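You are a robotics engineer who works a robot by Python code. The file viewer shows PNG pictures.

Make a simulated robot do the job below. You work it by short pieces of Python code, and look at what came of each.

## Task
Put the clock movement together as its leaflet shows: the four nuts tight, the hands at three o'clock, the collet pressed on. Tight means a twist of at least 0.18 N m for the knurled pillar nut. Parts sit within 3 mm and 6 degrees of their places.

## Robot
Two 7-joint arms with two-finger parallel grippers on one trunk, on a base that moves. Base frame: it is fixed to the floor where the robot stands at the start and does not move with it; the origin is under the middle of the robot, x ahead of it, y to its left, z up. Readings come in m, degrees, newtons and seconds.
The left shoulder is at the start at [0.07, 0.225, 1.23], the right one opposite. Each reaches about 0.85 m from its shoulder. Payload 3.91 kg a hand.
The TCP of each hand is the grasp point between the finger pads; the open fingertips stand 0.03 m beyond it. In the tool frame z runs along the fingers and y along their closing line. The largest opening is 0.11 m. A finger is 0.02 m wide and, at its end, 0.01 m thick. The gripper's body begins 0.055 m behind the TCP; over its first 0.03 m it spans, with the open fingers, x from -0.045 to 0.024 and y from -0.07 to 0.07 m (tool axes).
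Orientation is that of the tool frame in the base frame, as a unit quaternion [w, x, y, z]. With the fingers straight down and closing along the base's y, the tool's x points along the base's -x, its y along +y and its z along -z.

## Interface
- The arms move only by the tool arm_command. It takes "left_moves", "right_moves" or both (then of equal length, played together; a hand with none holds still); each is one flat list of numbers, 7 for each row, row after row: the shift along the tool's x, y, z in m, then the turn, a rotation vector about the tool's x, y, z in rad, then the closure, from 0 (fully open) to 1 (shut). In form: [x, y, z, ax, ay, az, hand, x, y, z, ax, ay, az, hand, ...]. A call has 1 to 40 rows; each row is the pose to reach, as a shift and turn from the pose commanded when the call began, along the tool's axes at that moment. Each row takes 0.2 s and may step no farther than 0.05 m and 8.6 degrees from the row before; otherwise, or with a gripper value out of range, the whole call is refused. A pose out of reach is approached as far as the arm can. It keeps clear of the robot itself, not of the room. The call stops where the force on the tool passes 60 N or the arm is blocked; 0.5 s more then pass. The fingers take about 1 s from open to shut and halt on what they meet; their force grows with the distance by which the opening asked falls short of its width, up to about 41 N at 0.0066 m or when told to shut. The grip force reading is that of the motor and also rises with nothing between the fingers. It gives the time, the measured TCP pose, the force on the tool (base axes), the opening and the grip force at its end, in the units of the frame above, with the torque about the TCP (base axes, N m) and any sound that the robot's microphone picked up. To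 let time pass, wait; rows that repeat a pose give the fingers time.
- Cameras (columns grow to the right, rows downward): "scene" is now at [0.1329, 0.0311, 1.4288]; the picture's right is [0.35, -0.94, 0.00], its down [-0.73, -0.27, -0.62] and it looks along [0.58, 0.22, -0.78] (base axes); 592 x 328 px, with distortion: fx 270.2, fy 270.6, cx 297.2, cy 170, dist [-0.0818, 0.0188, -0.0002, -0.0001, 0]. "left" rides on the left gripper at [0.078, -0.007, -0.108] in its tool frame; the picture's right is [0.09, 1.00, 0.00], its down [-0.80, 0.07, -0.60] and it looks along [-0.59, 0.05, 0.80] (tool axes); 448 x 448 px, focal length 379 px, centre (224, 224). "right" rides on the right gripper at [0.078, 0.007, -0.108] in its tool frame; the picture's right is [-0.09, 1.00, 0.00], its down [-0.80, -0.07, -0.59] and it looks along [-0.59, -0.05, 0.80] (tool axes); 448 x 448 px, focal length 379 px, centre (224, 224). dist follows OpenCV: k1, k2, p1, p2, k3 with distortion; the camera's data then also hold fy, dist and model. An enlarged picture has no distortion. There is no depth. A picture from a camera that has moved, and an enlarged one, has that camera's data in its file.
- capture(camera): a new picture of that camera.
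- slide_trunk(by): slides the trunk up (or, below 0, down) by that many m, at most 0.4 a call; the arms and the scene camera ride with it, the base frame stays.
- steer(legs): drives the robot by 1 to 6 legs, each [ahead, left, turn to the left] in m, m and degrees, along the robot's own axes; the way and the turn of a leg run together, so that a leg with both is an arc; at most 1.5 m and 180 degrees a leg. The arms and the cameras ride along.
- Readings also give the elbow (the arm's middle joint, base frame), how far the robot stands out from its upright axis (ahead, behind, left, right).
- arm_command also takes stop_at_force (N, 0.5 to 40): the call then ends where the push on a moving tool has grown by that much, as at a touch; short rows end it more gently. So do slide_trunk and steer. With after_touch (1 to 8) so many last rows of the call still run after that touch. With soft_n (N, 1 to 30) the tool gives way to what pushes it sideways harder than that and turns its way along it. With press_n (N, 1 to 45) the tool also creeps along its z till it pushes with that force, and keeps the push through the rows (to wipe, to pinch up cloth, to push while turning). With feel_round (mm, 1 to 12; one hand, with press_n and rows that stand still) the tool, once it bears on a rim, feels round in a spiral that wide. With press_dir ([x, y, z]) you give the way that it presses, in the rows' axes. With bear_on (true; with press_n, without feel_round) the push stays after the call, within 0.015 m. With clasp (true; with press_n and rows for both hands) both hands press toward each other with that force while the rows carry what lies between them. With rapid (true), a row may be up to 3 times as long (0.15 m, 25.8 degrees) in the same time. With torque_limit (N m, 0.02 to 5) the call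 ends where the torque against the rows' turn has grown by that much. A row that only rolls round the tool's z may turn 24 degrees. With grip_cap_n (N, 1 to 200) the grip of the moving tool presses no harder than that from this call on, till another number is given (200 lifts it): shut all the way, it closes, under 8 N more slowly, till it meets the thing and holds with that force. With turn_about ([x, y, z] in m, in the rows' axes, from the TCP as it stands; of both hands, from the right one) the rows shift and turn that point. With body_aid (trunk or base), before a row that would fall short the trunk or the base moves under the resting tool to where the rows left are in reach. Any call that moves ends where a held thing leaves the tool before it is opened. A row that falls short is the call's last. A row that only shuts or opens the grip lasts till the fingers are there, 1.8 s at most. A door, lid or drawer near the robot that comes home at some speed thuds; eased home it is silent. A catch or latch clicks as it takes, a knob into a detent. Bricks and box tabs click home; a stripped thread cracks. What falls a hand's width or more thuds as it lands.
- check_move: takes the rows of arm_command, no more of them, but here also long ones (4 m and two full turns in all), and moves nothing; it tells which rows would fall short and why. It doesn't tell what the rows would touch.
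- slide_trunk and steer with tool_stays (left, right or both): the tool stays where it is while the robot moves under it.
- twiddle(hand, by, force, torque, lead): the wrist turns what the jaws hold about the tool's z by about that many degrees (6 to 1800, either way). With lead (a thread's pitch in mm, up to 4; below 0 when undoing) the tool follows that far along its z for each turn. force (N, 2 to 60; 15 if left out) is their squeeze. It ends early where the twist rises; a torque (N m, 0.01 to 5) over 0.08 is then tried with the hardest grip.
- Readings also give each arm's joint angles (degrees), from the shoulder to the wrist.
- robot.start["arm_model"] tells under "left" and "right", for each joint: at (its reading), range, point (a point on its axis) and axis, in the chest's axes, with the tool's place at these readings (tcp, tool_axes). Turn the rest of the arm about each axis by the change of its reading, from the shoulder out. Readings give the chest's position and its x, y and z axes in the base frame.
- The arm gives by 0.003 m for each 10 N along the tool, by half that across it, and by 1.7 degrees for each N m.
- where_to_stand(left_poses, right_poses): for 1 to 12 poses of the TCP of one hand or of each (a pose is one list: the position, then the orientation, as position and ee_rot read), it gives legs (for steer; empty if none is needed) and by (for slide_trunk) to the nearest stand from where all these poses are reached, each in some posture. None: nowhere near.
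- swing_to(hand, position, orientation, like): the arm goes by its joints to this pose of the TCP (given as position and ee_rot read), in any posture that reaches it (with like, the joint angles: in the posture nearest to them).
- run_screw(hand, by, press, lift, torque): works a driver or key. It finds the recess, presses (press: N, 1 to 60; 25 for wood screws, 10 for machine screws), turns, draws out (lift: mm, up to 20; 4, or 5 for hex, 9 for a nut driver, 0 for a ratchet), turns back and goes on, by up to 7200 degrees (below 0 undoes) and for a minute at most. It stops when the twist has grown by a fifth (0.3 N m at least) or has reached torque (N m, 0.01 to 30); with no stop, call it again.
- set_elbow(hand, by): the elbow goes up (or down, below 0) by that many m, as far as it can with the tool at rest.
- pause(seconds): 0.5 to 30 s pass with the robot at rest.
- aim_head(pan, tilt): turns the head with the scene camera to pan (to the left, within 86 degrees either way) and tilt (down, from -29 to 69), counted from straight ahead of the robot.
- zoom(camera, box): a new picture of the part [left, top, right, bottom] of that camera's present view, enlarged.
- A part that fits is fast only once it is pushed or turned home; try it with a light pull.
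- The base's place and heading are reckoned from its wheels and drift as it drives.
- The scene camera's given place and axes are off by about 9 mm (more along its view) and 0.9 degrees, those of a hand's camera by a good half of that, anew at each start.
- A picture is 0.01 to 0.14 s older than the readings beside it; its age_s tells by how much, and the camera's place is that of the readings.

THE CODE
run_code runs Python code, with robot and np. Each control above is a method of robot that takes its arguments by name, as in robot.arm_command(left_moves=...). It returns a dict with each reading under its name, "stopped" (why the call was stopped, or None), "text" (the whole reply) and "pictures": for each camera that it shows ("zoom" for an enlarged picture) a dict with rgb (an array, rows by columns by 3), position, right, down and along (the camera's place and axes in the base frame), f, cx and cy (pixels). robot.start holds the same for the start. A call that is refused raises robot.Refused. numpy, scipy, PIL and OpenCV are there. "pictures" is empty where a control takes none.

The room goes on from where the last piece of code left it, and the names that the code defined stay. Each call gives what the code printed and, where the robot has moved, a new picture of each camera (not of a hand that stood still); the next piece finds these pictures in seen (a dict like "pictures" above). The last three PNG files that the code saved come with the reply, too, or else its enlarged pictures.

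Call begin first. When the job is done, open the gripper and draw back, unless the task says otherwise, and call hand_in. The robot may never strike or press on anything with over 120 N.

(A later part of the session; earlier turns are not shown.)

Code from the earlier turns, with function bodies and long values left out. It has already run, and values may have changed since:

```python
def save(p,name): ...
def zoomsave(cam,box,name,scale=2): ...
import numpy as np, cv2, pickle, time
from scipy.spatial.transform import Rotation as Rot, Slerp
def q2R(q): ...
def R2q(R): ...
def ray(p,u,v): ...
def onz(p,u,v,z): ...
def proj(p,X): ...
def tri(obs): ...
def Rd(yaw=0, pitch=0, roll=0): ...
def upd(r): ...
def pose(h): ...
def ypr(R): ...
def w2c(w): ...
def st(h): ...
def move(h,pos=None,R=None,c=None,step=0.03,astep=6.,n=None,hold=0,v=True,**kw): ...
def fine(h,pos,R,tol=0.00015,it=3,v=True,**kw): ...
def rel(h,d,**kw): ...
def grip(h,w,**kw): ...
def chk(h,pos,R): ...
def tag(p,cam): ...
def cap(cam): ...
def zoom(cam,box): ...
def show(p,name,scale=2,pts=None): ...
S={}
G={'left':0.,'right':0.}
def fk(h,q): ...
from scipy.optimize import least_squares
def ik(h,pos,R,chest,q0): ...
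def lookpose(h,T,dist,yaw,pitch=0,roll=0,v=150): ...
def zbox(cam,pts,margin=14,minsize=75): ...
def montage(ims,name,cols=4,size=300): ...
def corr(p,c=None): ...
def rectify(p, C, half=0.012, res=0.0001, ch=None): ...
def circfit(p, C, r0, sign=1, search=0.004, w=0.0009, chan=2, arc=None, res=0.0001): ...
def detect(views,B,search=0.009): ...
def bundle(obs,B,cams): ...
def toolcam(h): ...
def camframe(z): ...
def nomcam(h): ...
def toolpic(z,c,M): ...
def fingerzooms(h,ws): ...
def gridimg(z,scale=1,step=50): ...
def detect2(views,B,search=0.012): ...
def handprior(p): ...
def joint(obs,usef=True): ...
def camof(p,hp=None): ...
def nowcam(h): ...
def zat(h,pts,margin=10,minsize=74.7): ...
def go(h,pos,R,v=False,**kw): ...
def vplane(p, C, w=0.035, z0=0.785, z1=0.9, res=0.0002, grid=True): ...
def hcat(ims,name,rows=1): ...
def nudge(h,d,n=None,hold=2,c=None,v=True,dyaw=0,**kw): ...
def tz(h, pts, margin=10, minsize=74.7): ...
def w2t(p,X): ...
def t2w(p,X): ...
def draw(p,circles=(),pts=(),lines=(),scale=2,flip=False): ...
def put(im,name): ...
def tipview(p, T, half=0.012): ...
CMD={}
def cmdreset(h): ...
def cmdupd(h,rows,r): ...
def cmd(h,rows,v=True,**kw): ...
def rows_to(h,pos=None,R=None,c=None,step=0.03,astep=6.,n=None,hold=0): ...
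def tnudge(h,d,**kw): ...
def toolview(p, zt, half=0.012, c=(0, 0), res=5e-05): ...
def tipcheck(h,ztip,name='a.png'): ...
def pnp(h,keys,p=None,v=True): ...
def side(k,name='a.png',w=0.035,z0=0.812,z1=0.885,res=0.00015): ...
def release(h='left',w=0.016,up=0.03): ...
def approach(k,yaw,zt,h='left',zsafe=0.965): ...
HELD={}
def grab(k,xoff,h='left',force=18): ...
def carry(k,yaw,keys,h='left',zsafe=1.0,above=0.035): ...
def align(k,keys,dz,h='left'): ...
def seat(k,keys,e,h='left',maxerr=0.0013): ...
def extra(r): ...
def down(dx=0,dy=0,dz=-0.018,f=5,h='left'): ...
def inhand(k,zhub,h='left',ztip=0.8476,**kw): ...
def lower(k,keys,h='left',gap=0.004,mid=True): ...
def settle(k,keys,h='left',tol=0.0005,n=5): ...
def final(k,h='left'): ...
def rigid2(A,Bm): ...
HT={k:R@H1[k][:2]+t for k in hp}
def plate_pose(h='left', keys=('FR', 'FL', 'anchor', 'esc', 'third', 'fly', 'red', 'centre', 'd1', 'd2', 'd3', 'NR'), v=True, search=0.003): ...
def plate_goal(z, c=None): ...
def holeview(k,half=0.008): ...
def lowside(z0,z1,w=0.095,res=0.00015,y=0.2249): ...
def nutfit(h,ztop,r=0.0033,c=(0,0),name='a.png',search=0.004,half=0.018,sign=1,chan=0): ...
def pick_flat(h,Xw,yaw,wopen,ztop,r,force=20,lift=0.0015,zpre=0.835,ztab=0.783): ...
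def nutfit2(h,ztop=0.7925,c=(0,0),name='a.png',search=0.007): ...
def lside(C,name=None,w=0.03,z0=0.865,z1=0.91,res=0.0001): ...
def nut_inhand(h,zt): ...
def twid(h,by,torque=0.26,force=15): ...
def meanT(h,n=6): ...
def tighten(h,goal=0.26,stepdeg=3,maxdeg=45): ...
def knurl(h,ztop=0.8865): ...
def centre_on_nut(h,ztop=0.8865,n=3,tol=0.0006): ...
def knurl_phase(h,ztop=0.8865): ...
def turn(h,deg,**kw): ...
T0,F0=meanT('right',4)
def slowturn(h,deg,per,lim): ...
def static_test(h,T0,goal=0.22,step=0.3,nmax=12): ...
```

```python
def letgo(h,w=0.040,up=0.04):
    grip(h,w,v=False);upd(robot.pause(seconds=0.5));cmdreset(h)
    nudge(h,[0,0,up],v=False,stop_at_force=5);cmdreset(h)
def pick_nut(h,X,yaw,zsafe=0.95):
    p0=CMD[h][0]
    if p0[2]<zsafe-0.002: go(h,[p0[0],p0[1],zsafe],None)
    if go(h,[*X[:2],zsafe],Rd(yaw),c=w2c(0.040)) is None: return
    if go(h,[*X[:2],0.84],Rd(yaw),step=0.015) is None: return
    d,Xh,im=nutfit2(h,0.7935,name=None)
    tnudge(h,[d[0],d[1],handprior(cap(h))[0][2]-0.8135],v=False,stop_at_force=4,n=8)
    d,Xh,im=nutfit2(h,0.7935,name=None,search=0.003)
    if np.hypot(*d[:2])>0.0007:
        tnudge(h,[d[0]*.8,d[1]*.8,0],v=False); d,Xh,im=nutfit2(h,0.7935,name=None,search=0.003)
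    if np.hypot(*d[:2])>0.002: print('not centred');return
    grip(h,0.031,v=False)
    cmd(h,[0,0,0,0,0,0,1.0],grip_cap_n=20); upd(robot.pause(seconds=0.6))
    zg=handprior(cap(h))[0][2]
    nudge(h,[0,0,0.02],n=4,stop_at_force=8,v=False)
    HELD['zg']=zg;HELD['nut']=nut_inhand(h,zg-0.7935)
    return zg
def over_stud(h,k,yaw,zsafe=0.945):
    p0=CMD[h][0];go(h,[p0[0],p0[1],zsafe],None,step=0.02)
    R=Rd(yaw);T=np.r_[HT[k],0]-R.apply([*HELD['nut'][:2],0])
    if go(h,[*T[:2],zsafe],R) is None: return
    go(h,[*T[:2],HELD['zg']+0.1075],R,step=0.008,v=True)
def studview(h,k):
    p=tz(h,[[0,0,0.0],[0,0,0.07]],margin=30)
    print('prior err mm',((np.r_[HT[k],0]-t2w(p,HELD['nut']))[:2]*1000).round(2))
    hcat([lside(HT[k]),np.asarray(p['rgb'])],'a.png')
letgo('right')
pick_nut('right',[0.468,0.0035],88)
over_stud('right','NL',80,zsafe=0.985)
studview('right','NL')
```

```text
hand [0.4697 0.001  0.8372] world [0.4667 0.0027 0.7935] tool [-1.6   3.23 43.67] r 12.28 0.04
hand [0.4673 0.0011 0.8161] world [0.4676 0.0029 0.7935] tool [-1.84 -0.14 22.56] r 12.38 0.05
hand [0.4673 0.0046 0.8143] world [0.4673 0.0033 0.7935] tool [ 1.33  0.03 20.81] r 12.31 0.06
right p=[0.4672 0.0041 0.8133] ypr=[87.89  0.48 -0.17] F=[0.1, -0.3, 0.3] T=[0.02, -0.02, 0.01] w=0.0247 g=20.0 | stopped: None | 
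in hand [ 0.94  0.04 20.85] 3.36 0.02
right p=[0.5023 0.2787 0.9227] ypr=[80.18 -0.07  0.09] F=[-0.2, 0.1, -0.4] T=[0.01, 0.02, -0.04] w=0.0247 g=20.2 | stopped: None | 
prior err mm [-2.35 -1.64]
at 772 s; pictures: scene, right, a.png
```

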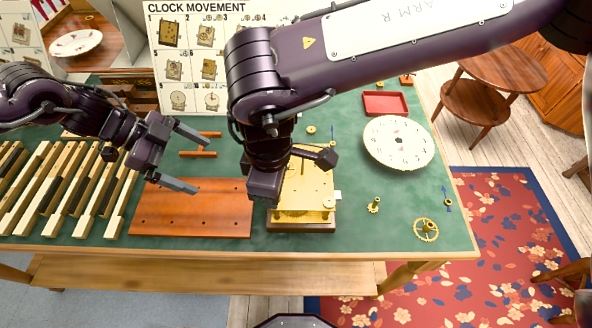

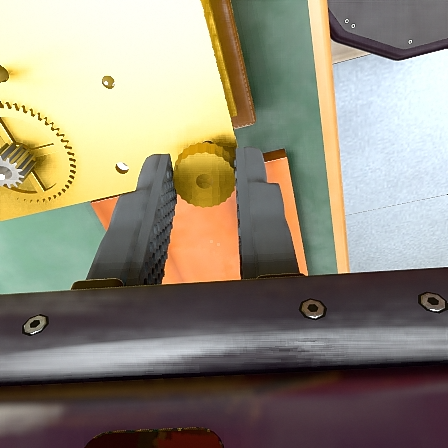

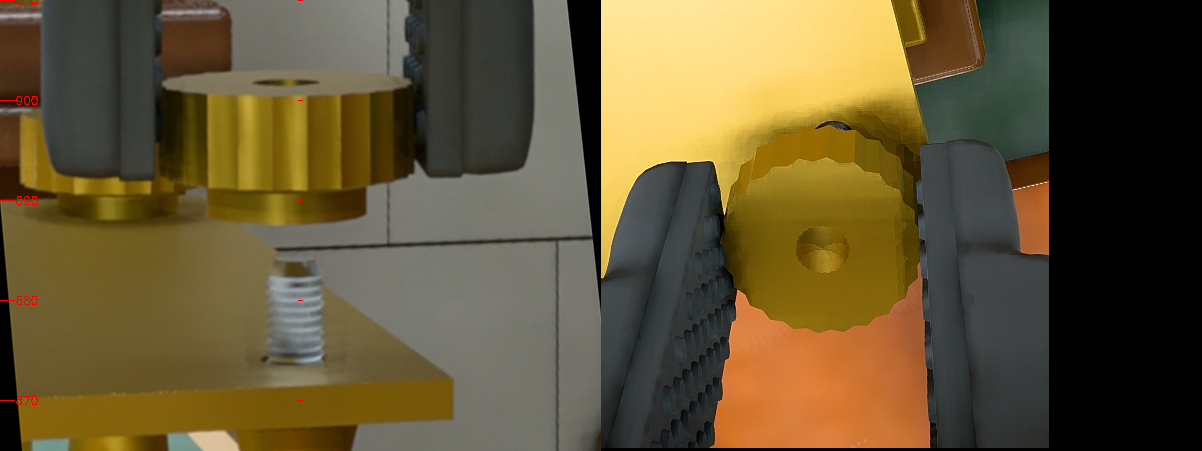

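```python
LM={k:(np.r_[HT[k],0.873],0.00295) for k in ('d1','d2','d3')}
def pnp2(h,keys,v=True):
    obs=[];row=[];hp0=None
    for k in keys:
        C,r=LM[k];uv=proj(nowcam(h),C)
        if uv.min()<10 or uv[0]>438 or uv[1]>280: row.append(k+':out');continue
        p=zat(h,[C]);hp0=p['hp'] if hp0 is None else hp0
        Xh,rr,e_=circfit(p,C,r,search=0.003,chan=0,w=0.0006,sign=0)
        ok=abs(rr-r)<0.0003 and e_<0.00009
        row.append(f"{k}:{((Xh-C)[:2]*1000).round(1)} r{rr*1000:.2f}{'' if ok else '!'}")
        if ok: obs.append((p,C,proj(p,Xh)))
    if hp0 is None: hp0=handprior(cap(h))
    t0,R0_=hp0
    mk=lambda d:(t0+d[:3],Rot.from_rotvec(d[3:]).as_matrix()@R0_)
    def f(d):
        r=list(d[:3]/0.0006)+list(d[3:]/0.001)
        for p,C,uv in obs:
            q=camof(p,mk(d));r+=list((proj(q,C)-uv)/q['f']*np.linalg.norm(C-q['position'])/0.00012)
        return r
    s=least_squares(f,np.zeros(6),x_scale=0.001)
    if v: print(' '.join(row),'corr',(s.x[:3]*1000).round(2))
    return {'hp':mk(s.x)}
def nut_err(h,k,keys):
    q=pnp2(h,keys);e=(np.r_[HT[k],0]-t2w(q,HELD['nut']+[0,0,0.0135]));e[2]+=0.8835;print('err mm',(e*1000).round(2));return e
e=nut_err('right','NL',['d3'])
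nudge('right',[e[0]*.8,e[1]*.8,-0.002],v=False)
e=nut_err('right','NL',['d3'])
put(lside(HT['NL']),'a.png')
```

```text
d3:[1.5 1. ] r3.17 corr [-1.07 -0.62 -0.74]
err mm [-1.22 -1.05 -4.03]
d3:[1.  0.1] r3.18 corr [-0.8   0.04 -0.33]
err mm [ 0.64 -0.03 -2.59]
at 773 s; pictures: scene, a.png
```

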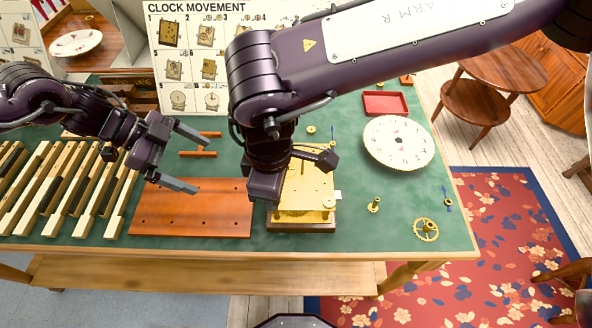

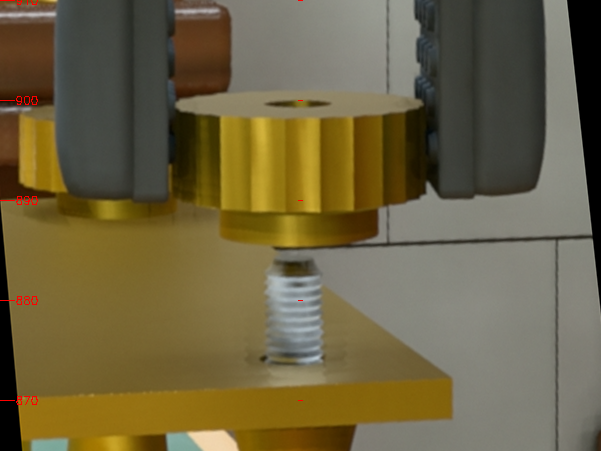

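```python
nudge('right',[0.0004,0,-0.012],n=14,stop_at_force=3.5)
upd(robot.pause(seconds=0.5));print(st('right'));e=nut_err('right','NL',['d3'])
put(lside(HT['NL']),'a.png')
```

```text
right p=[0.5014 0.2771 0.9125] ypr=[80.18  0.01  0.16] F=[1.4, 0.5, -3.4] T=[0.03, 0.0, -0.03] w=0.0246 g=19.5 | stopped: stopped in row 11 (right hand): the force on the tool changed by as much as was asked; the commanded pose now lies on the row's line, as far along as the tool got | 
right p=[0.5014 0.2771 0.9125] ypr=[80.18  0.01  0.16] F=[1.1, 0.4, -2.0] T=[0.0, 0.0, 0.02] w=0.0246 g=19.5
d3:[ 0.7 -0.2] r3.17 corr [-0.61  0.26 -0.16]
err mm [0.36 0.79 5.89]
at 776 s; pictures: scene, right, a.png
```

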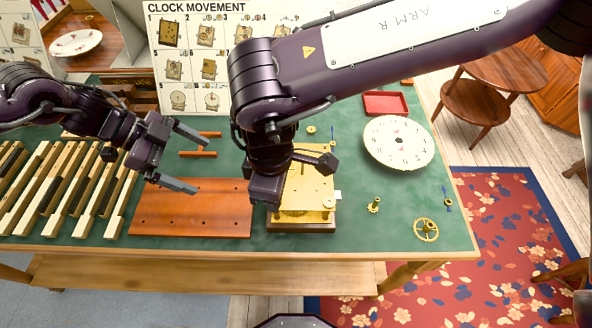

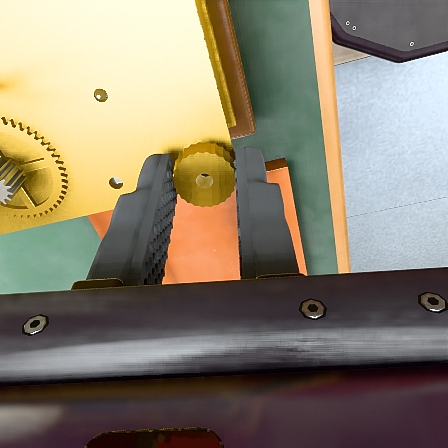

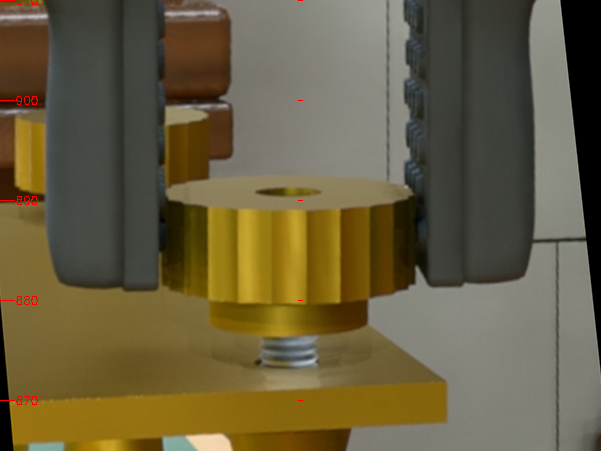

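```python
r=twid('right',1260,force=25)
a0=lside(HT['NL'])
r=twid('right',450,force=40)
hcat([a0,lside(HT['NL'])],'a.png')
```

```text
right p=[0.5015 0.2771 0.9123] ypr=[38.9  -0.54 -0.19] F=[0.3, 0.3, -0.4] T=[-0.05, -0.01, 0.02] w=0.0382 g=0.1
fingers rolled: 1120.0 | strokes: 7 None
right p=[0.5004 0.2774 0.9121] ypr=[81.49 -0.87 -0.75] F=[0.2, 0.4, -0.1] T=[0.03, 0.01, 0.01] w=0.0368 g=0.1
fingers rolled: 325.0 | strokes: 4 | stopped: the twist at the wrist rose to the torque asked for the twist at the wrist rose to the torque asked for
at 880 s; pictures: scene, right, a.png
```

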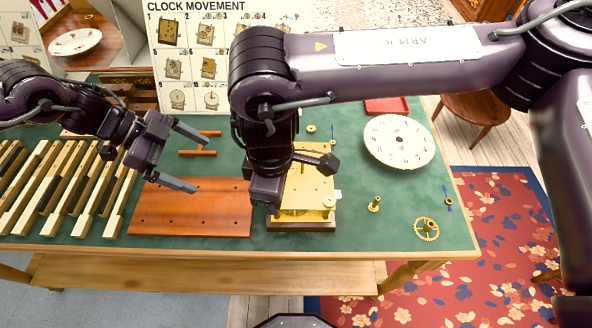

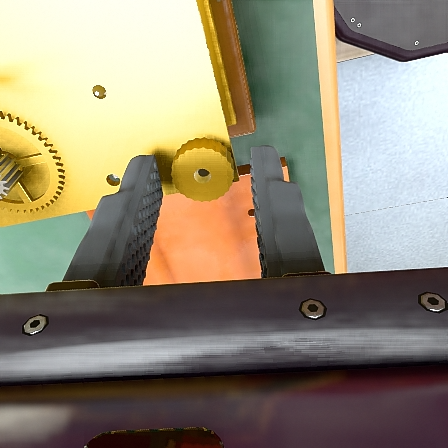

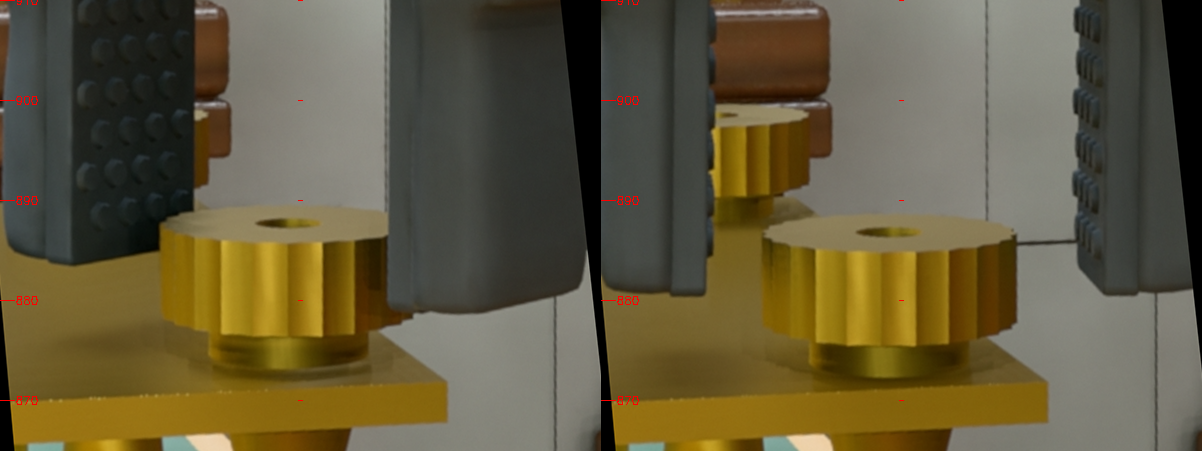

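```python
def verify_nut(h,lim=0.26,tries=3):
    nudge(h,[0,0,0.0005],v=False);cmdreset(h)
    p0=CMD[h][0];y=ypr(CMD[h][1])[0]
    move(h,[p0[0],p0[1],0.9095],Rd(y),n=3,hold=2,stop_at_force=4,v=False)
    d=centre_on_nut(h)
    if d is None: return
    cmd(h,[0,0,0,0,0,0,1.0],grip_cap_n=200);upd(robot.pause(seconds=0.5))
    print('T at rest',meanT(h,3)[0])
    n=0
    for i in range(8):
        r,dy,nut=slowturn(h,5,1.0,lim)
        if r['stopped']:
            n+=1
            if n>=tries: break
verify_nut('right')
put(lside(HT['NL']),'a.png')
```

```text
nut [0.5004 0.276  0.8865] [ 0.36 -1.68 21.94] 3.38 0.04
nut [0.5004 0.2772 0.8865] [-0.13 -0.46 22.48] 3.39 0.04
right p=[0.5001 0.2768 0.9086] ypr=[81.4  -0.35 -0.3 ] F=[-0.1, -0.8, 0.8] T=[-0.01, -0.03, 0.0] w=0.0233 g=41.4 | stopped: None | 
T at rest [-0.0067 -0.0133 -0.0167]
lim 0.26 hand 1.6 nut(mod15) 0.9 Tend -0.11 F [2.8, -1.1, -0.6] w 0.0229 (6.9, 4.1, array([-0.1, -0.1])) stopped in row 4 (right hand): the torque grew by the amount asked; the commanded pose is now the measured one []
lim 0.26 hand 0.8 nut(mod15) 1.1 Tend -0.09 F [3.3, -3.0, -0.3] w 0.0229 (7.2, 4.2, array([ 0.2, -0. ])) stopped in row 3 (right hand): the torque grew by the amount asked; the commanded pose is now the measured one []
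lim 0.26 hand 0.8 nut(mod15) 0.7 Tend -0.08 F [2.8, -3.1, -0.4] w 0.0229 (7.1, 4.2, array([ 0.1, -0.1])) stopped in row 3 (right hand): the torque grew by the amount asked; the commanded pose is now the measured one []
at 888 s; pictures: scene, right, a.png
```

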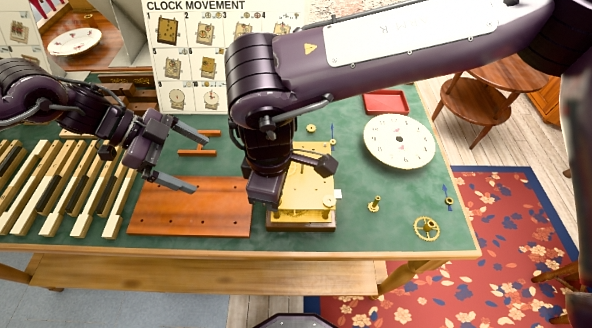

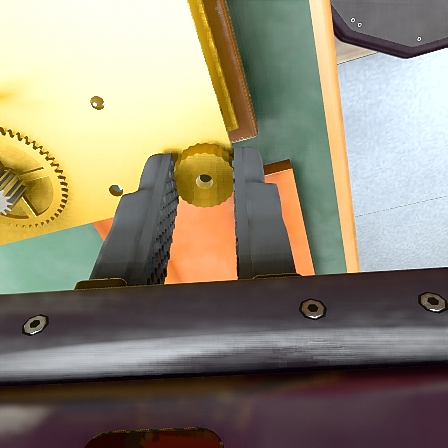

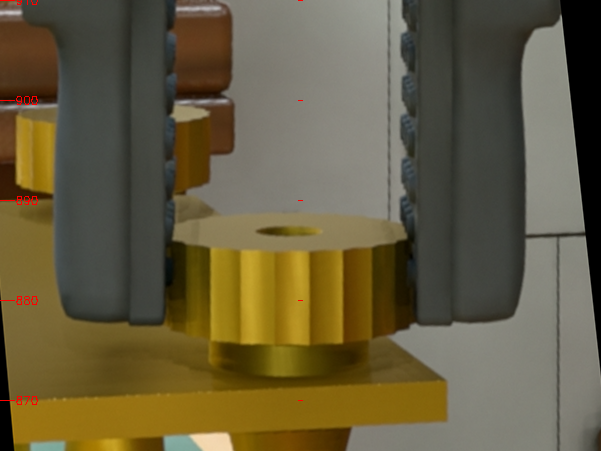

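```python
def abs_pulse(h,goal=0.30,deg=8):
    Tz=meanT(h,4)[0][2];print('rest',round(Tz,3))
    return slowturn(h,deg,1.0,round(float(goal-Tz),3))
abs_pulse('right');
letgo('right')
put(lside(HT['NL']),'a.png')
```

```text
rest -0.035
lim 0.335 hand 7.1 nut(mod15) -5.4 Tend 0.27 F [3.5, -1.4, 0.1] w 0.0231 (-5.2, 0.3, array([ 0.3, -0.1])) None []
at 897 s; pictures: scene, right, a.png
```

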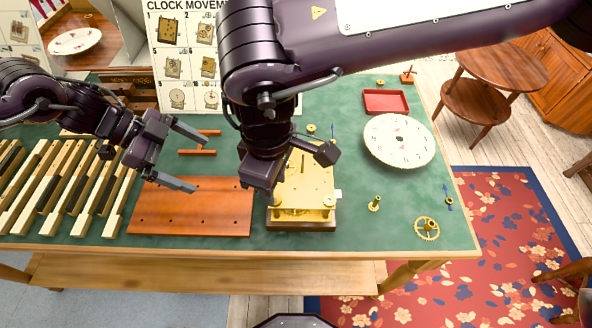

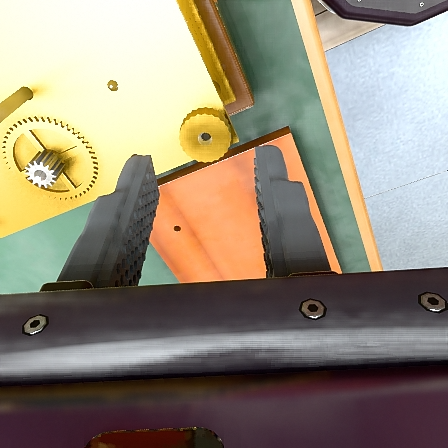

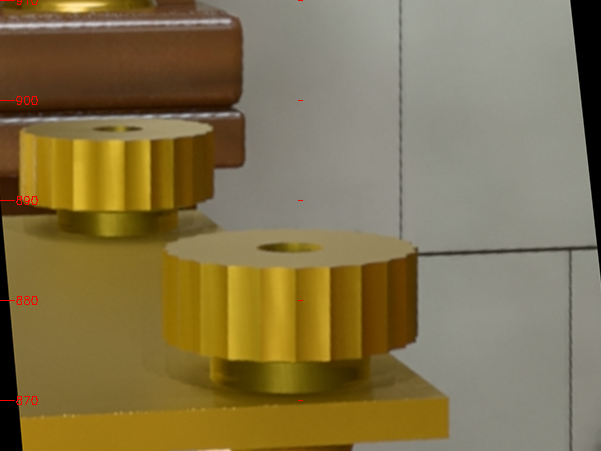

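```python
p0=CMD['right'][0];go('right',[p0[0],p0[1],1.0],None)
go('right',[0.52,0.08,1.05],Rd(70),v=True)
cmdreset('left')
go('left',[0.575,0.45,1.0],Rd(-90,-46))
go('left',[0.52,0.40,1.05],Rd(-70),v=True)
r=upd(robot.slide_trunk(by=0.07));print(r['text']);cmdreset('left');cmdreset('right')
upd(robot.aim_head(pan=-60,tilt=50));s1=cap('scene');show(s1,'a.png')
upd(robot.aim_head(pan=-85,tilt=62));s2=cap('scene');show(s2,'b.png')
```

```text
right p=[0.5205 0.0779 1.049 ] ypr=[70.21 -0.04  0.25] F=[0.3, 0.3, 0.4] T=[0.03, 0.0, 0.02] w=0.0402 g=0.0 | stopped: None | 
left p=[0.5182 0.4001 1.0525] ypr=[-70.05  -0.09   0.07] F=[-0.7, 0.0, 0.8] T=[0.01, -0.03, -0.01] w=0.1099 g=0.1 | stopped: None | 
time_s: 907.0
left_position: [0.5189, 0.3983, 1.1208]
left_ee_rot: [0.001, 0.574, 0.819, 0.0]
left_wrist_force: [-0.6, 0.2, 0.1]
left_torque: [0.0, -0.01, 0.0]
left_width: 0.1099
left_grasp_force: 0.1
left_joint angles: [145.3, 37.7, -121.2, 120.3, -75.1, 38.5, 95.4]
left_elbow: [0.345, 0.6193, 1.4173]
right_position: [0.5201, 0.0777, 1.1192]
right_ee_rot: [-0.001, -0.575, 0.818, 0.002]
right_wrist_force: [0.0, -0.5, -0.4]
right_torque: [0.02, 0.02, -0.02]
right_width: 0.0402
right_grasp_force: 0.1
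right_joint angles: [145.5, 39.4, -123.0, 120.8, -73.0, 38.1, 94.9]
right_elbow: [0.3355, -0.1776, 1.4153]
trunk travel left (down, up): [-0.715, 0.225]
robot x, y, heading: [0.1199, 0.224, 0.1]
stands out: [0.469, 0.265, 0.492, 0.458]
chest position: [0.1248, 0.2416, 1.2224]
chest axes: [[1.0, 0.0001, -0.0037], [-0.0001, 0.9999, -0.0149], [0.0037, 0.0149, 0.9999]]
head pan, tilt: [0.0, 55.1]
at 910 s; pictures: scene, right, left, a.png, b.png
```

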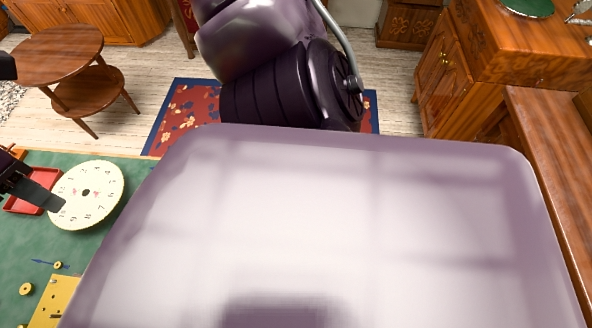

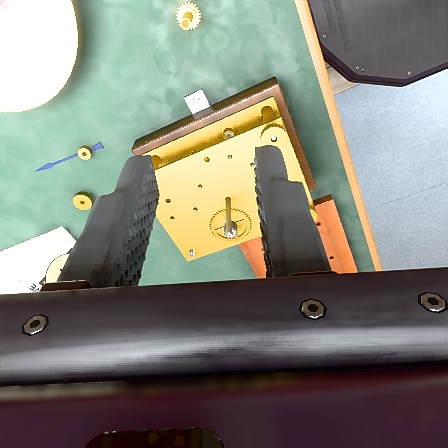

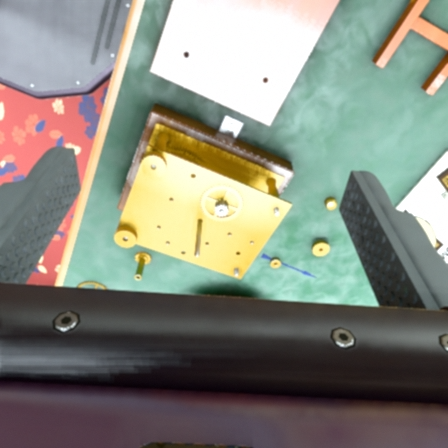

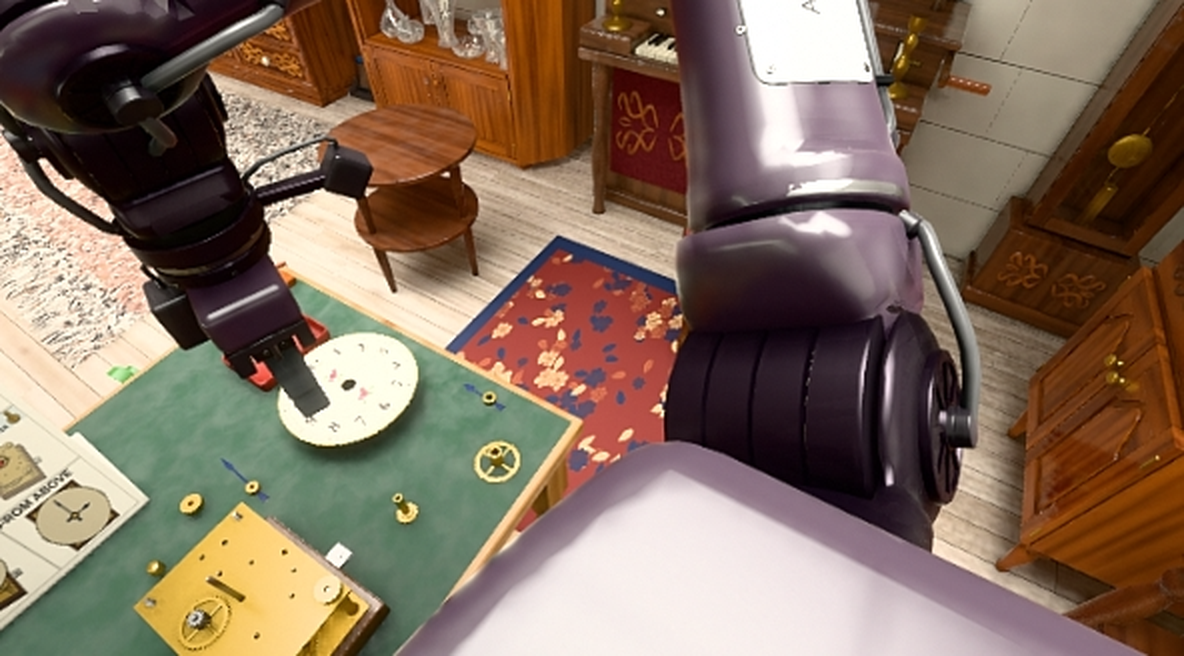

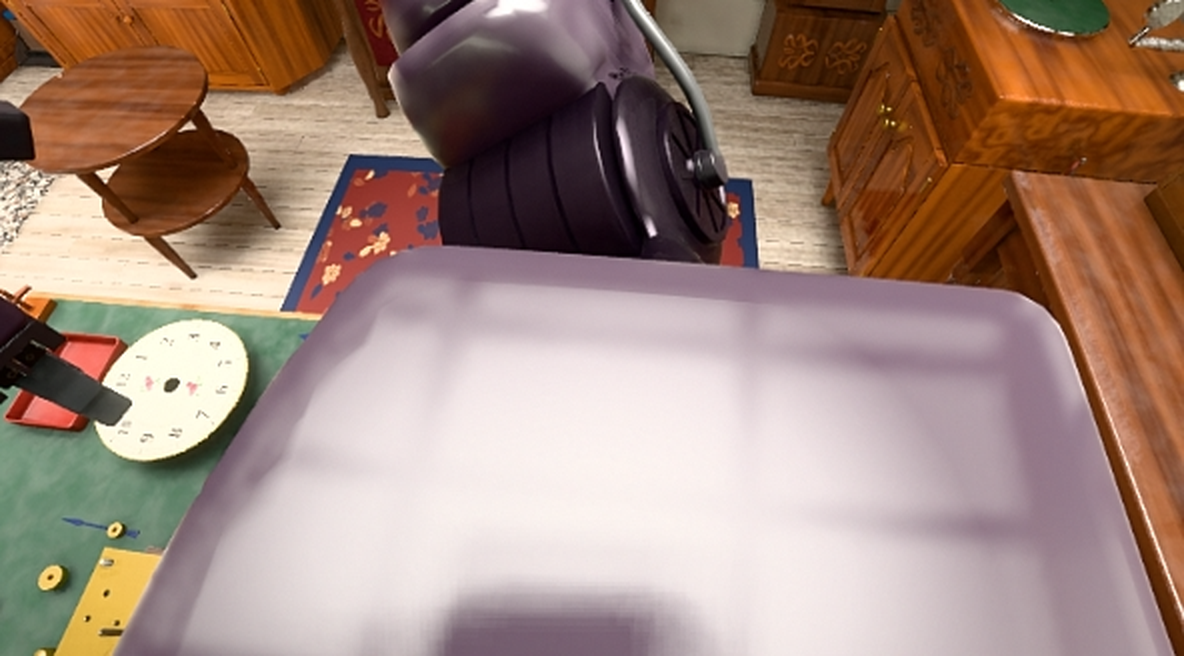

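```python
for n,(u,v) in dict(dresserfoot=(828,203),st1=(194,277),st2=(279,228),rugcorner=(350,155),rugcorner2=(752,180),organ=(383,117)).items(): print(n,onz(s2,u/2,v/2,0))
print('bench behind',onz(s2,1010/2,172/2,0.75),onz(s2,1184/2,630/2,0.75))
for n,(u,v) in dict(f1=(998,570),f2=(1008,438),st=(394,291)).items(): print(n,onz(s1,u/2,v/2,0))
upd(robot.aim_head(pan=-25,tilt=55))
r=upd(robot.steer(legs=[[-0.04,0,0],[0,-0.45,0]]));print(S['robot x, y, heading'],r['stopped'],extra(r))
s3=cap('scene');show(s3,'a.png')
```

```text
dresserfoot [-0.5344 -1.2246  0.    ]
st1 [ 1.5824 -0.7171  0.    ]
st2 [ 1.3659 -0.9412  0.    ]
rugcorner [ 1.2274 -1.3081  0.    ]
rugcorner2 [-0.2682 -1.307   0.    ]
organ [ 1.1637 -1.528   0.    ]
bench behind [-0.5015 -0.5939  0.75  ] [-0.4982  0.1322  0.75  ]
f1 [-0.5159 -0.7388  0.    ]
f2 [-0.5131 -1.201   0.    ]
st [ 1.5881 -0.7161  0.    ]
[0.0854, -0.2197, 0.2] None
at 915 s; pictures: scene, right, left, a.png
```

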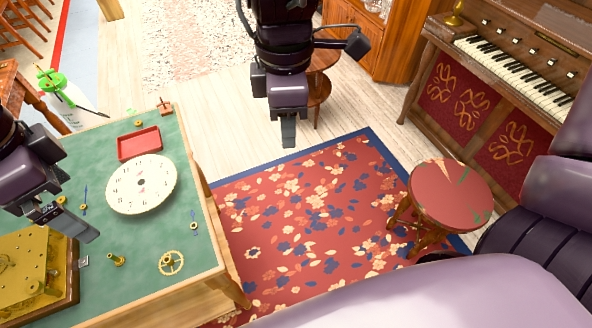

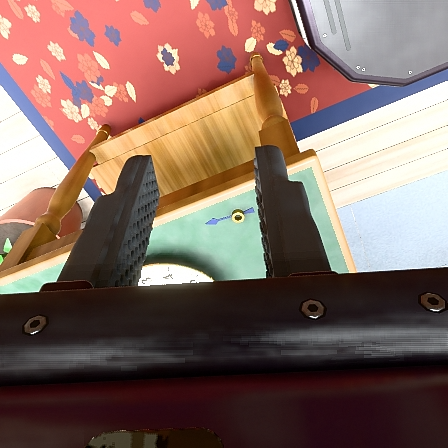

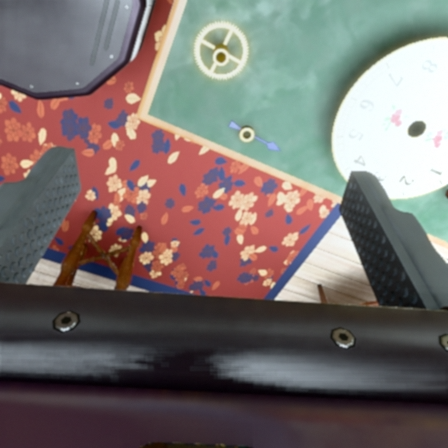

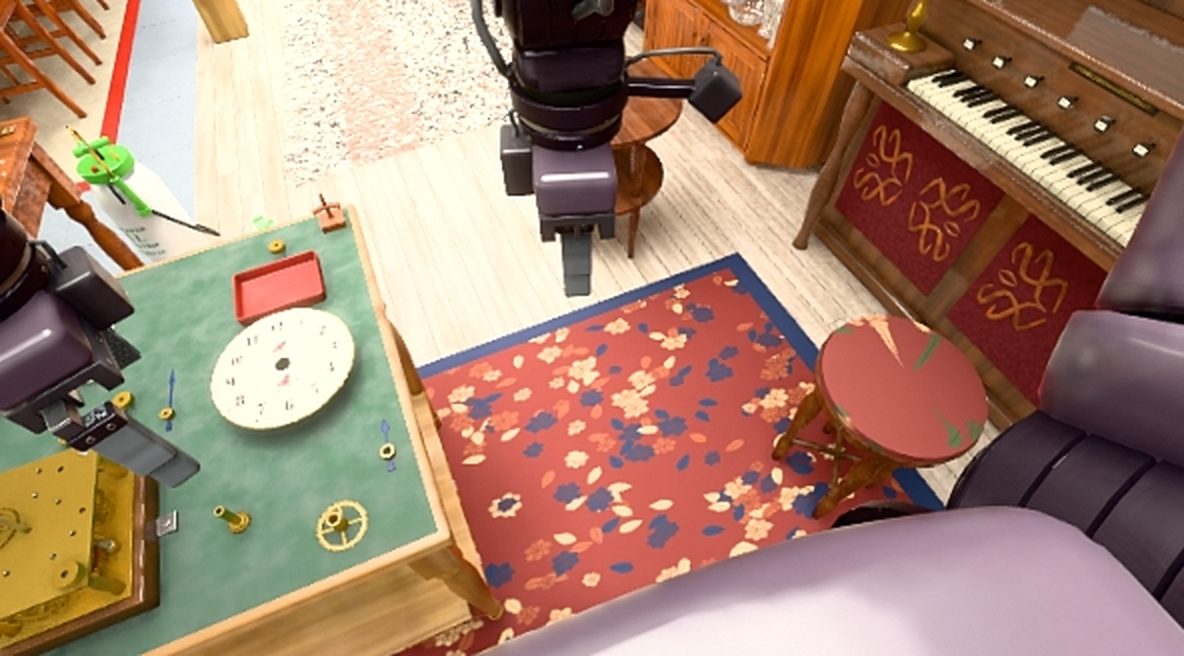

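```python
for n,(u,v,z) in dict(stool1=(776,458,0),stool2=(818,517,0),seatL=(818,375,0.5),seatB=(900,462,0.5),corner=(447,540,0.78),far=(352,205,0.78),leg=(500,615,0),nut4=(277,245,0.7935)).items(): print(n,onz(s3,u/2,v/2,z))
y=S['robot x, y, heading'][1]
r=upd(robot.steer(legs=[[0,-0.52-y,0],[0.80,0,0]]));print(S['robot x, y, heading'],r['stopped'],extra(r))
upd(robot.aim_head(pan=30,tilt=55))
```

```text
stool1 [ 0.5254 -0.9631  0.    ]
stool2 [ 0.3381 -0.9678  0.    ]
seatL [ 0.5233 -0.893   0.5   ]
seatB [ 0.307  -0.9159  0.5   ]
corner [ 0.4285 -0.1669  0.78  ]
far [ 1.0564 -0.1718  0.78  ]
leg [ 0.4718 -0.1274  0.    ]
nut4 [ 0.9952 -0.0409  0.7935]
[0.8841, -0.5259, -0.7] None
at 924 s; pictures: scene, right, left
```

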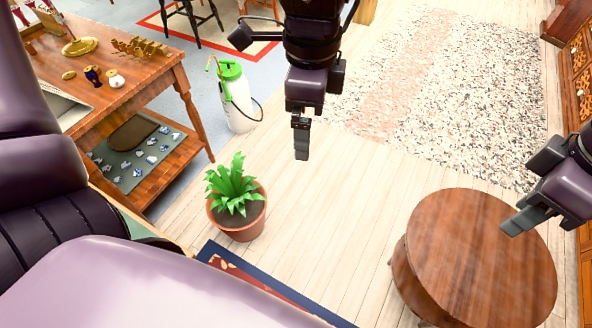

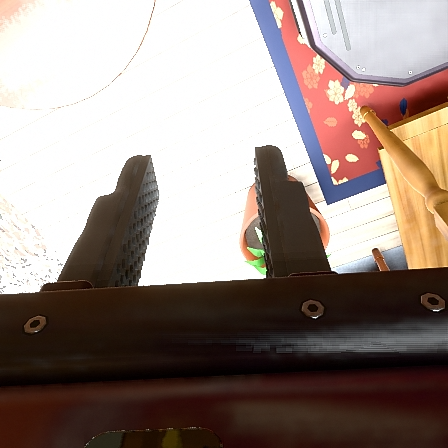

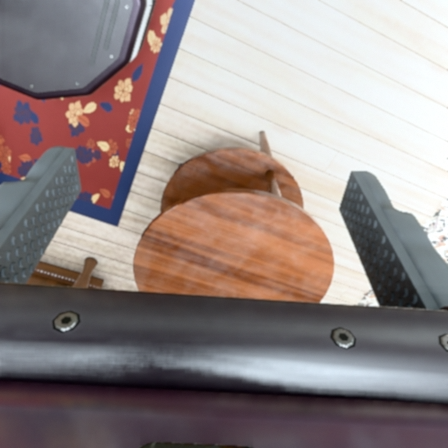

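```python
r=upd(robot.steer(legs=[[0,0,90.7]]));print(S['robot x, y, heading'],r['stopped'],extra(r))
upd(robot.aim_head(pan=0,tilt=55))
r=upd(robot.slide_trunk(by=-0.07));cmdreset('left');cmdreset('right');print(st('right'),S['chest position'],S['chest axes'])
s=cap('scene');show(s,'a.png')
```

```text
[0.8863, -0.5299, 91.4] None 
right p=[ 1.0256 -0.1246  1.0493] ypr=[161.47  -0.09   0.13] F=[-0.1, 0.9, -0.1] T=[-0.01, 0.02, -0.01] w=0.0402 g=0.0 [0.8856, -0.5248, 1.154] [[-0.0217, 0.9998, -0.0033], [-0.9998, -0.0217, -0.0001], [-0.0002, 0.0033, 1.0]]
at 931 s; pictures: scene, right, left, a.png
```

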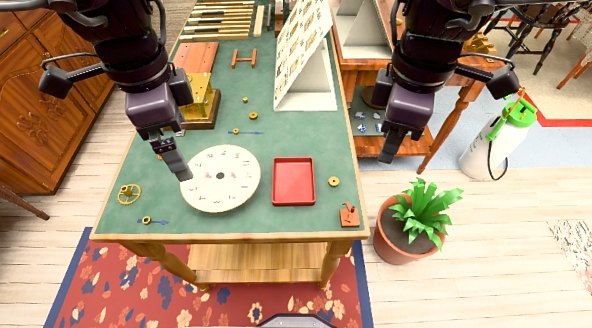

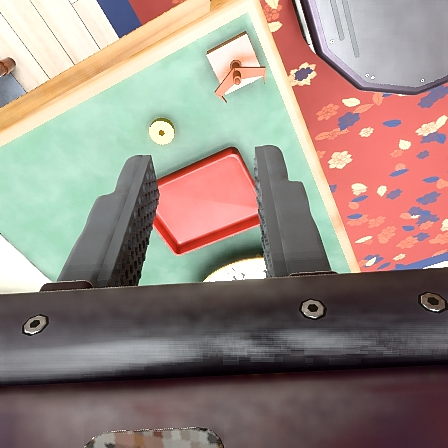

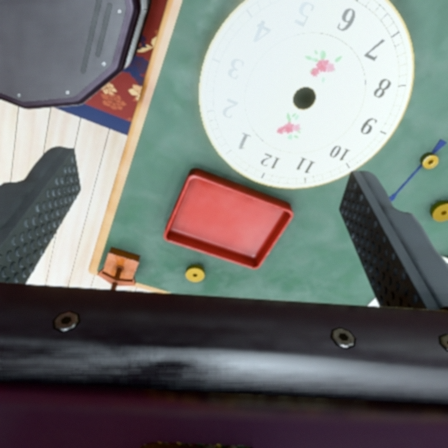

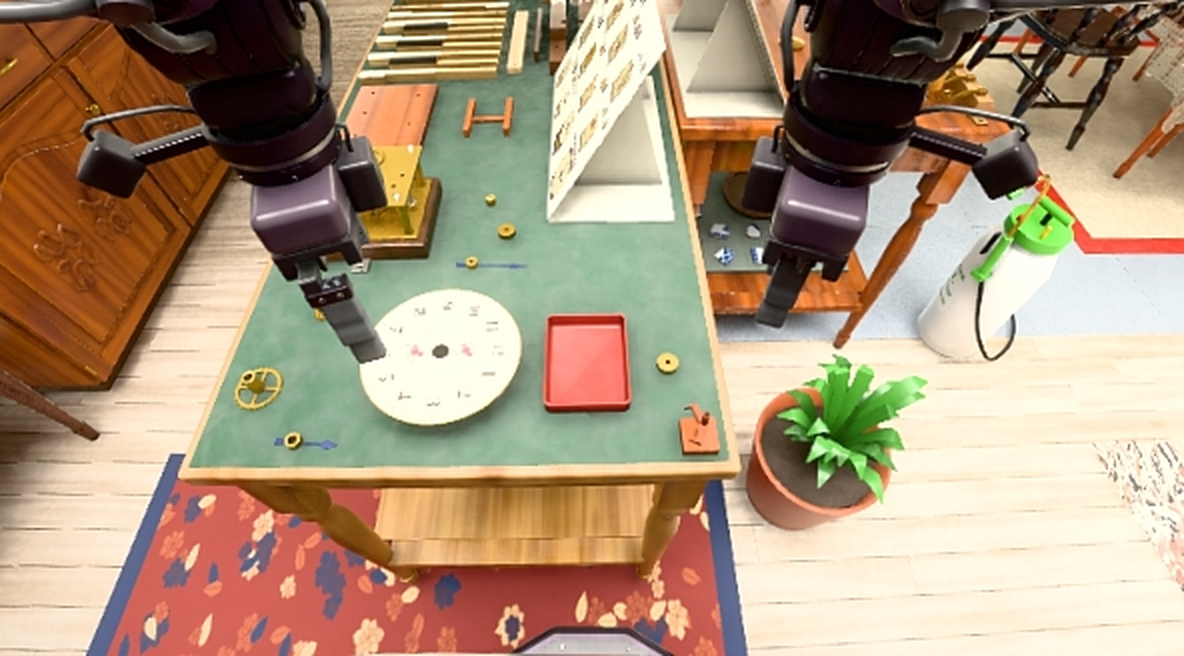

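```python
pr=camof(cap('right'));N4=onz(pr,161.5,132,0.7935);print(N4,'anchor',onz(pr,237,72,0.83),'tray corner',onz(pr,238,148,0.80))
pick_nut('right',N4,170,zsafe=0.96)
p0=CMD['right'][0];go('right',[p0[0],p0[1],0.97],None,v=True)
```

```text
[ 0.9727 -0.0426  0.7935] anchor [ 1.0068 -0.1382  0.83  ] tray corner [ 0.9283 -0.1086  0.8   ]
hand [ 0.9715 -0.0427  0.8394] world [ 0.9722 -0.0415  0.7935] tool [ 0.51 -1.49 45.91] r 12.31 0.03
hand [ 0.972  -0.0423  0.8136] world [ 0.9722 -0.0427  0.7935] tool [ 0.35  0.23 20.07] r 12.32 0.02
right p=[ 0.9717 -0.0408  0.8142] ypr=[170.02  -0.1    0.12] F=[0.3, 0.9, 1.4] T=[0.01, -0.03, -0.04] w=0.0234 g=18.9 | stopped: None | 
in hand [-0.    0.05 20.78] 3.37 0.03
right p=[ 0.9726 -0.0402  0.9712] ypr=[170.02  -0.21   0.25] F=[0.1, 0.4, 0.5] T=[-0.01, -0.01, 0.0] w=0.0234 g=18.7 | stopped: None |
at 945 s; pictures: scene, right, 1231_zoom.png, 1235_zoom.png, 1241_zoom.png
```

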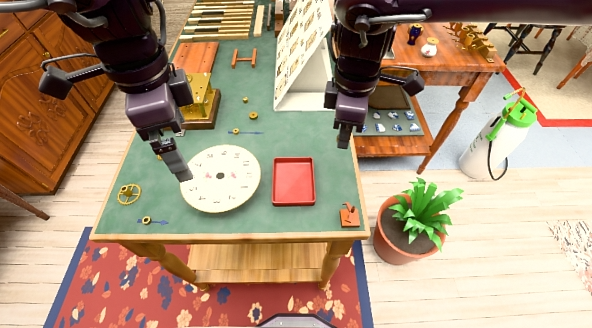

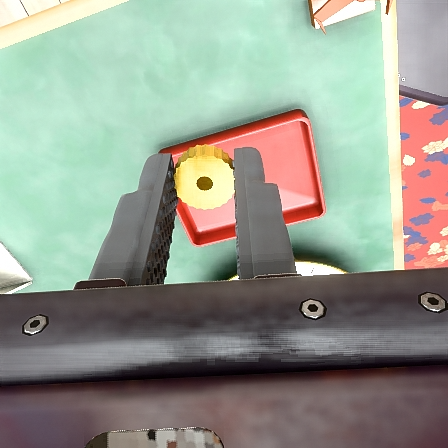

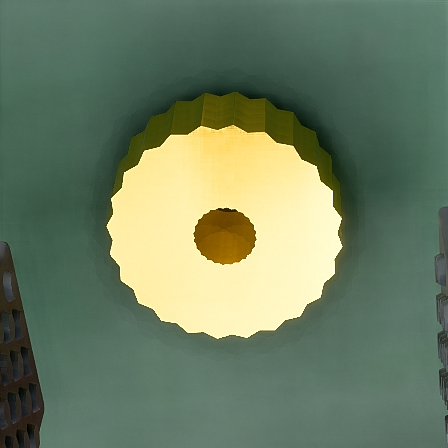

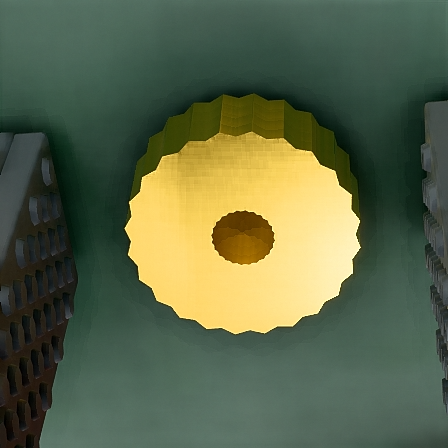

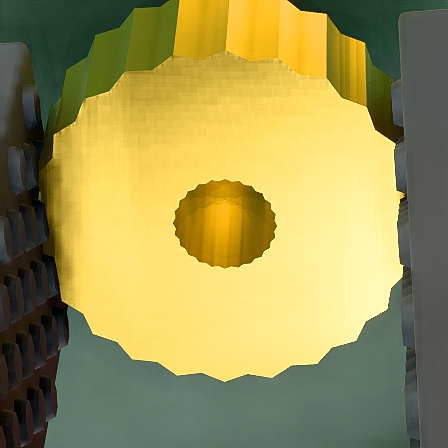

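```python
pl=camof(cap('left'));D0=onz(pl,304,97,0.81);print(D0,st('left'))
DV=[zat('left',[D0+[a,b,0] for a in(-.09,.09) for b in(-.09,.09)],margin=2)]
for x,z,pi in ((0.53,0.93,-48),(0.53,0.865,-48)):
    chk('left',[x,-0.07,z],Rd(0,pi))
if go('left',[0.53,-0.07,0.97],Rd(0,-48),v=True):
    DV.append(zat('left',[D0+[a,b,0] for a in(-.09,.09) for b in(-.09,.09)],margin=2))
    go('left',[0.53,-0.07,0.868],Rd(0,-48),v=True,step=0.008,stop_at_force=5)
    DV.append(zat('left',[D0+[a,b,0] for a in(-.09,.09) for b in(-.09,.09)],margin=2))
hcat([np.asarray(p['rgb'])[::-1,::-1] for p in DV],'a.png');put(draw(DV[-1],flip=True),'b.png')
```

```text
[ 0.7025 -0.0476  0.81  ] left p=[ 0.7042 -0.1336  1.0522] ypr=[21.2  -0.13  0.09] F=[0.0, -0.5, -0.5] T=[0.03, 0.05, 0.02] w=0.1099 g=0.0
every row is in reach
every row is in reach
left p=[ 0.5292 -0.0714  0.9708] ypr=[  0.  -47.9   0. ] F=[0.1, 0.3, -0.1] T=[0.01, 0.0, -0.01] w=0.1099 g=0.0 | stopped: None | 
left p=[ 0.5293 -0.0692  0.8669] ypr=[  0.07 -47.9   -0.16] F=[-0.7, 0.2, 0.4] T=[0.04, -0.02, -0.02] w=0.1099 g=0.0 | stopped: None |
at 953 s; pictures: scene, left, a.png, b.png
```

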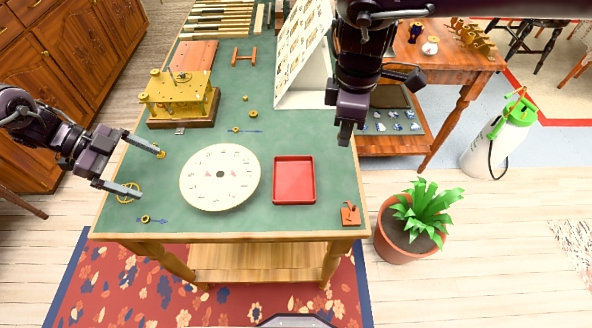

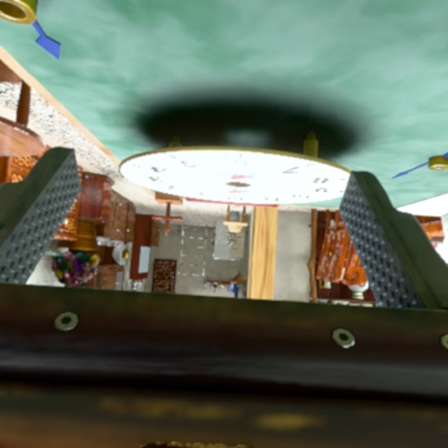

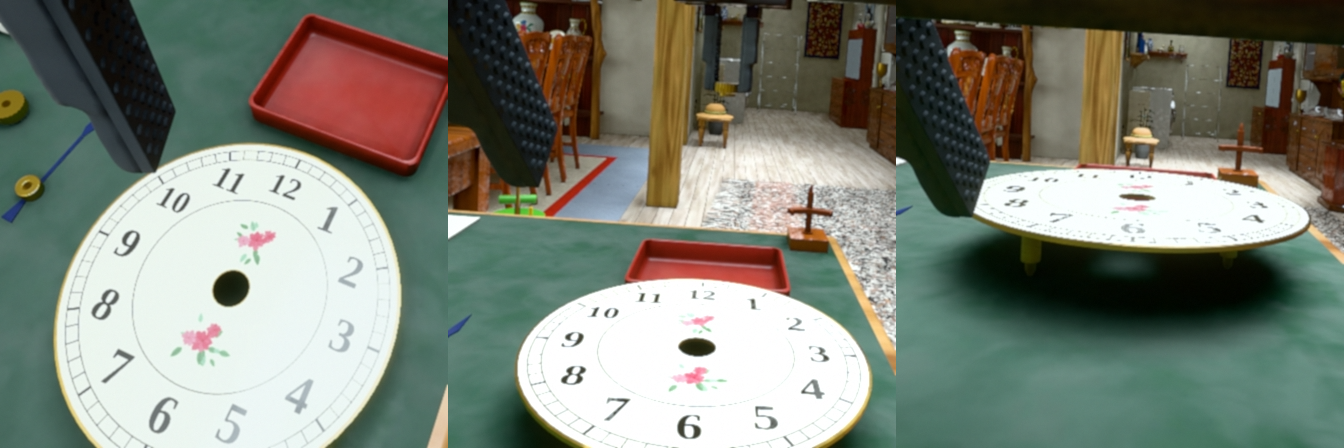

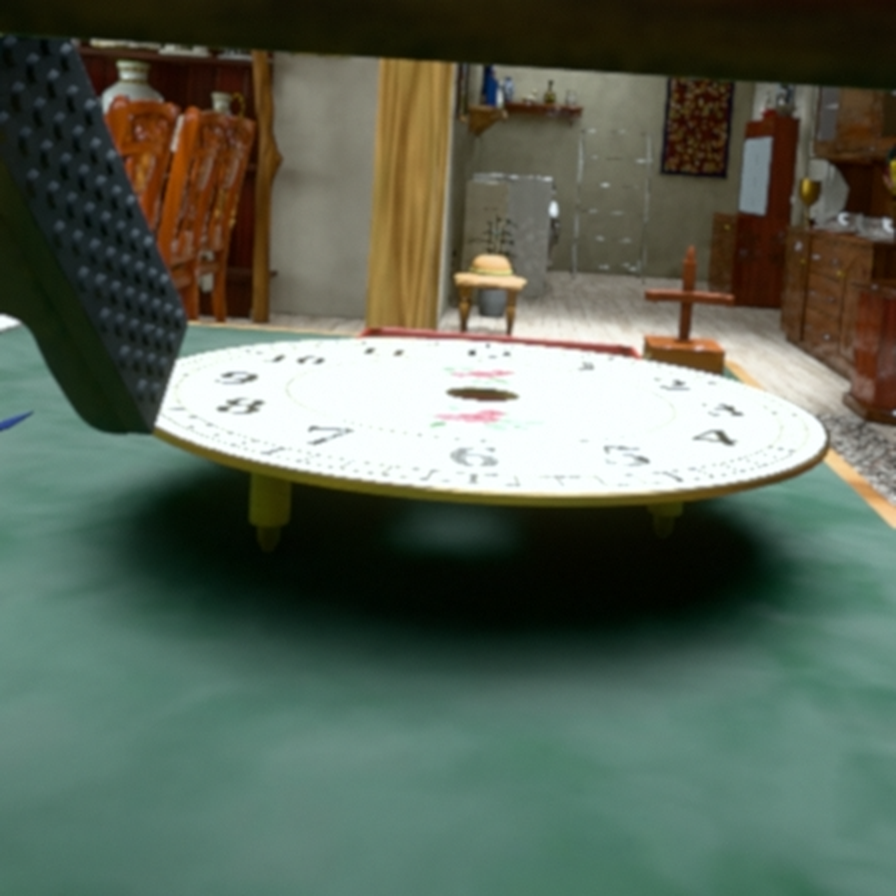

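```python
DC,e_=tri([(DV[0],447-231,447-288),(DV[1],447-(697-448),447-347),(DV[2],447-241,447-197)]);print(DC,e_)
print(circfit(DV[0],DC,0.009,search=0.002,chan=0,w=0.0015))
F1=onz(DV[2],447-134,447-276,0.780);F2=onz(DV[2],447-332,447-269,0.780);print(F1-DC,F2-DC)
z1=zat('left',[F1,F1+[0,0,0.035]]);z2=zat('left',[DC+[-0.085,0,0]])
g=lambda im:(255*(im/255.)**0.55).astype(np.uint8)
hcat([g(vplane(z1,F1,w=0.02,z0=0.775,z1=0.82,res=0.0001)),g(vplane(z2,DC+[-0.088,0,0],w=0.02,z0=0.79,z1=0.83,res=0.0001))],'a.png')
im=rectify(DV[0],DC,half=0.1,res=0.00025).copy()
for r in (80,85,90): cv2.circle(im,(400,400),r*4,(0,0,255),1)
cv2.line(im,(400,0),(400,800),(255,0,0),1);cv2.line(im,(0,400),(800,400),(255,0,0),1);put(im,'b.png')
```

```text
[ 0.7026 -0.0488  0.8173] [0.42, 0.55, 0.83]
(array([ 0.7025, -0.049 ,  0.8173]), np.float64(0.010053935695733271), 9.630830043959051e-05)
[-0.038   0.0494 -0.0373] [ 0.0004 -0.0536 -0.0373]
at 953 s; pictures: a.png, b.png
```

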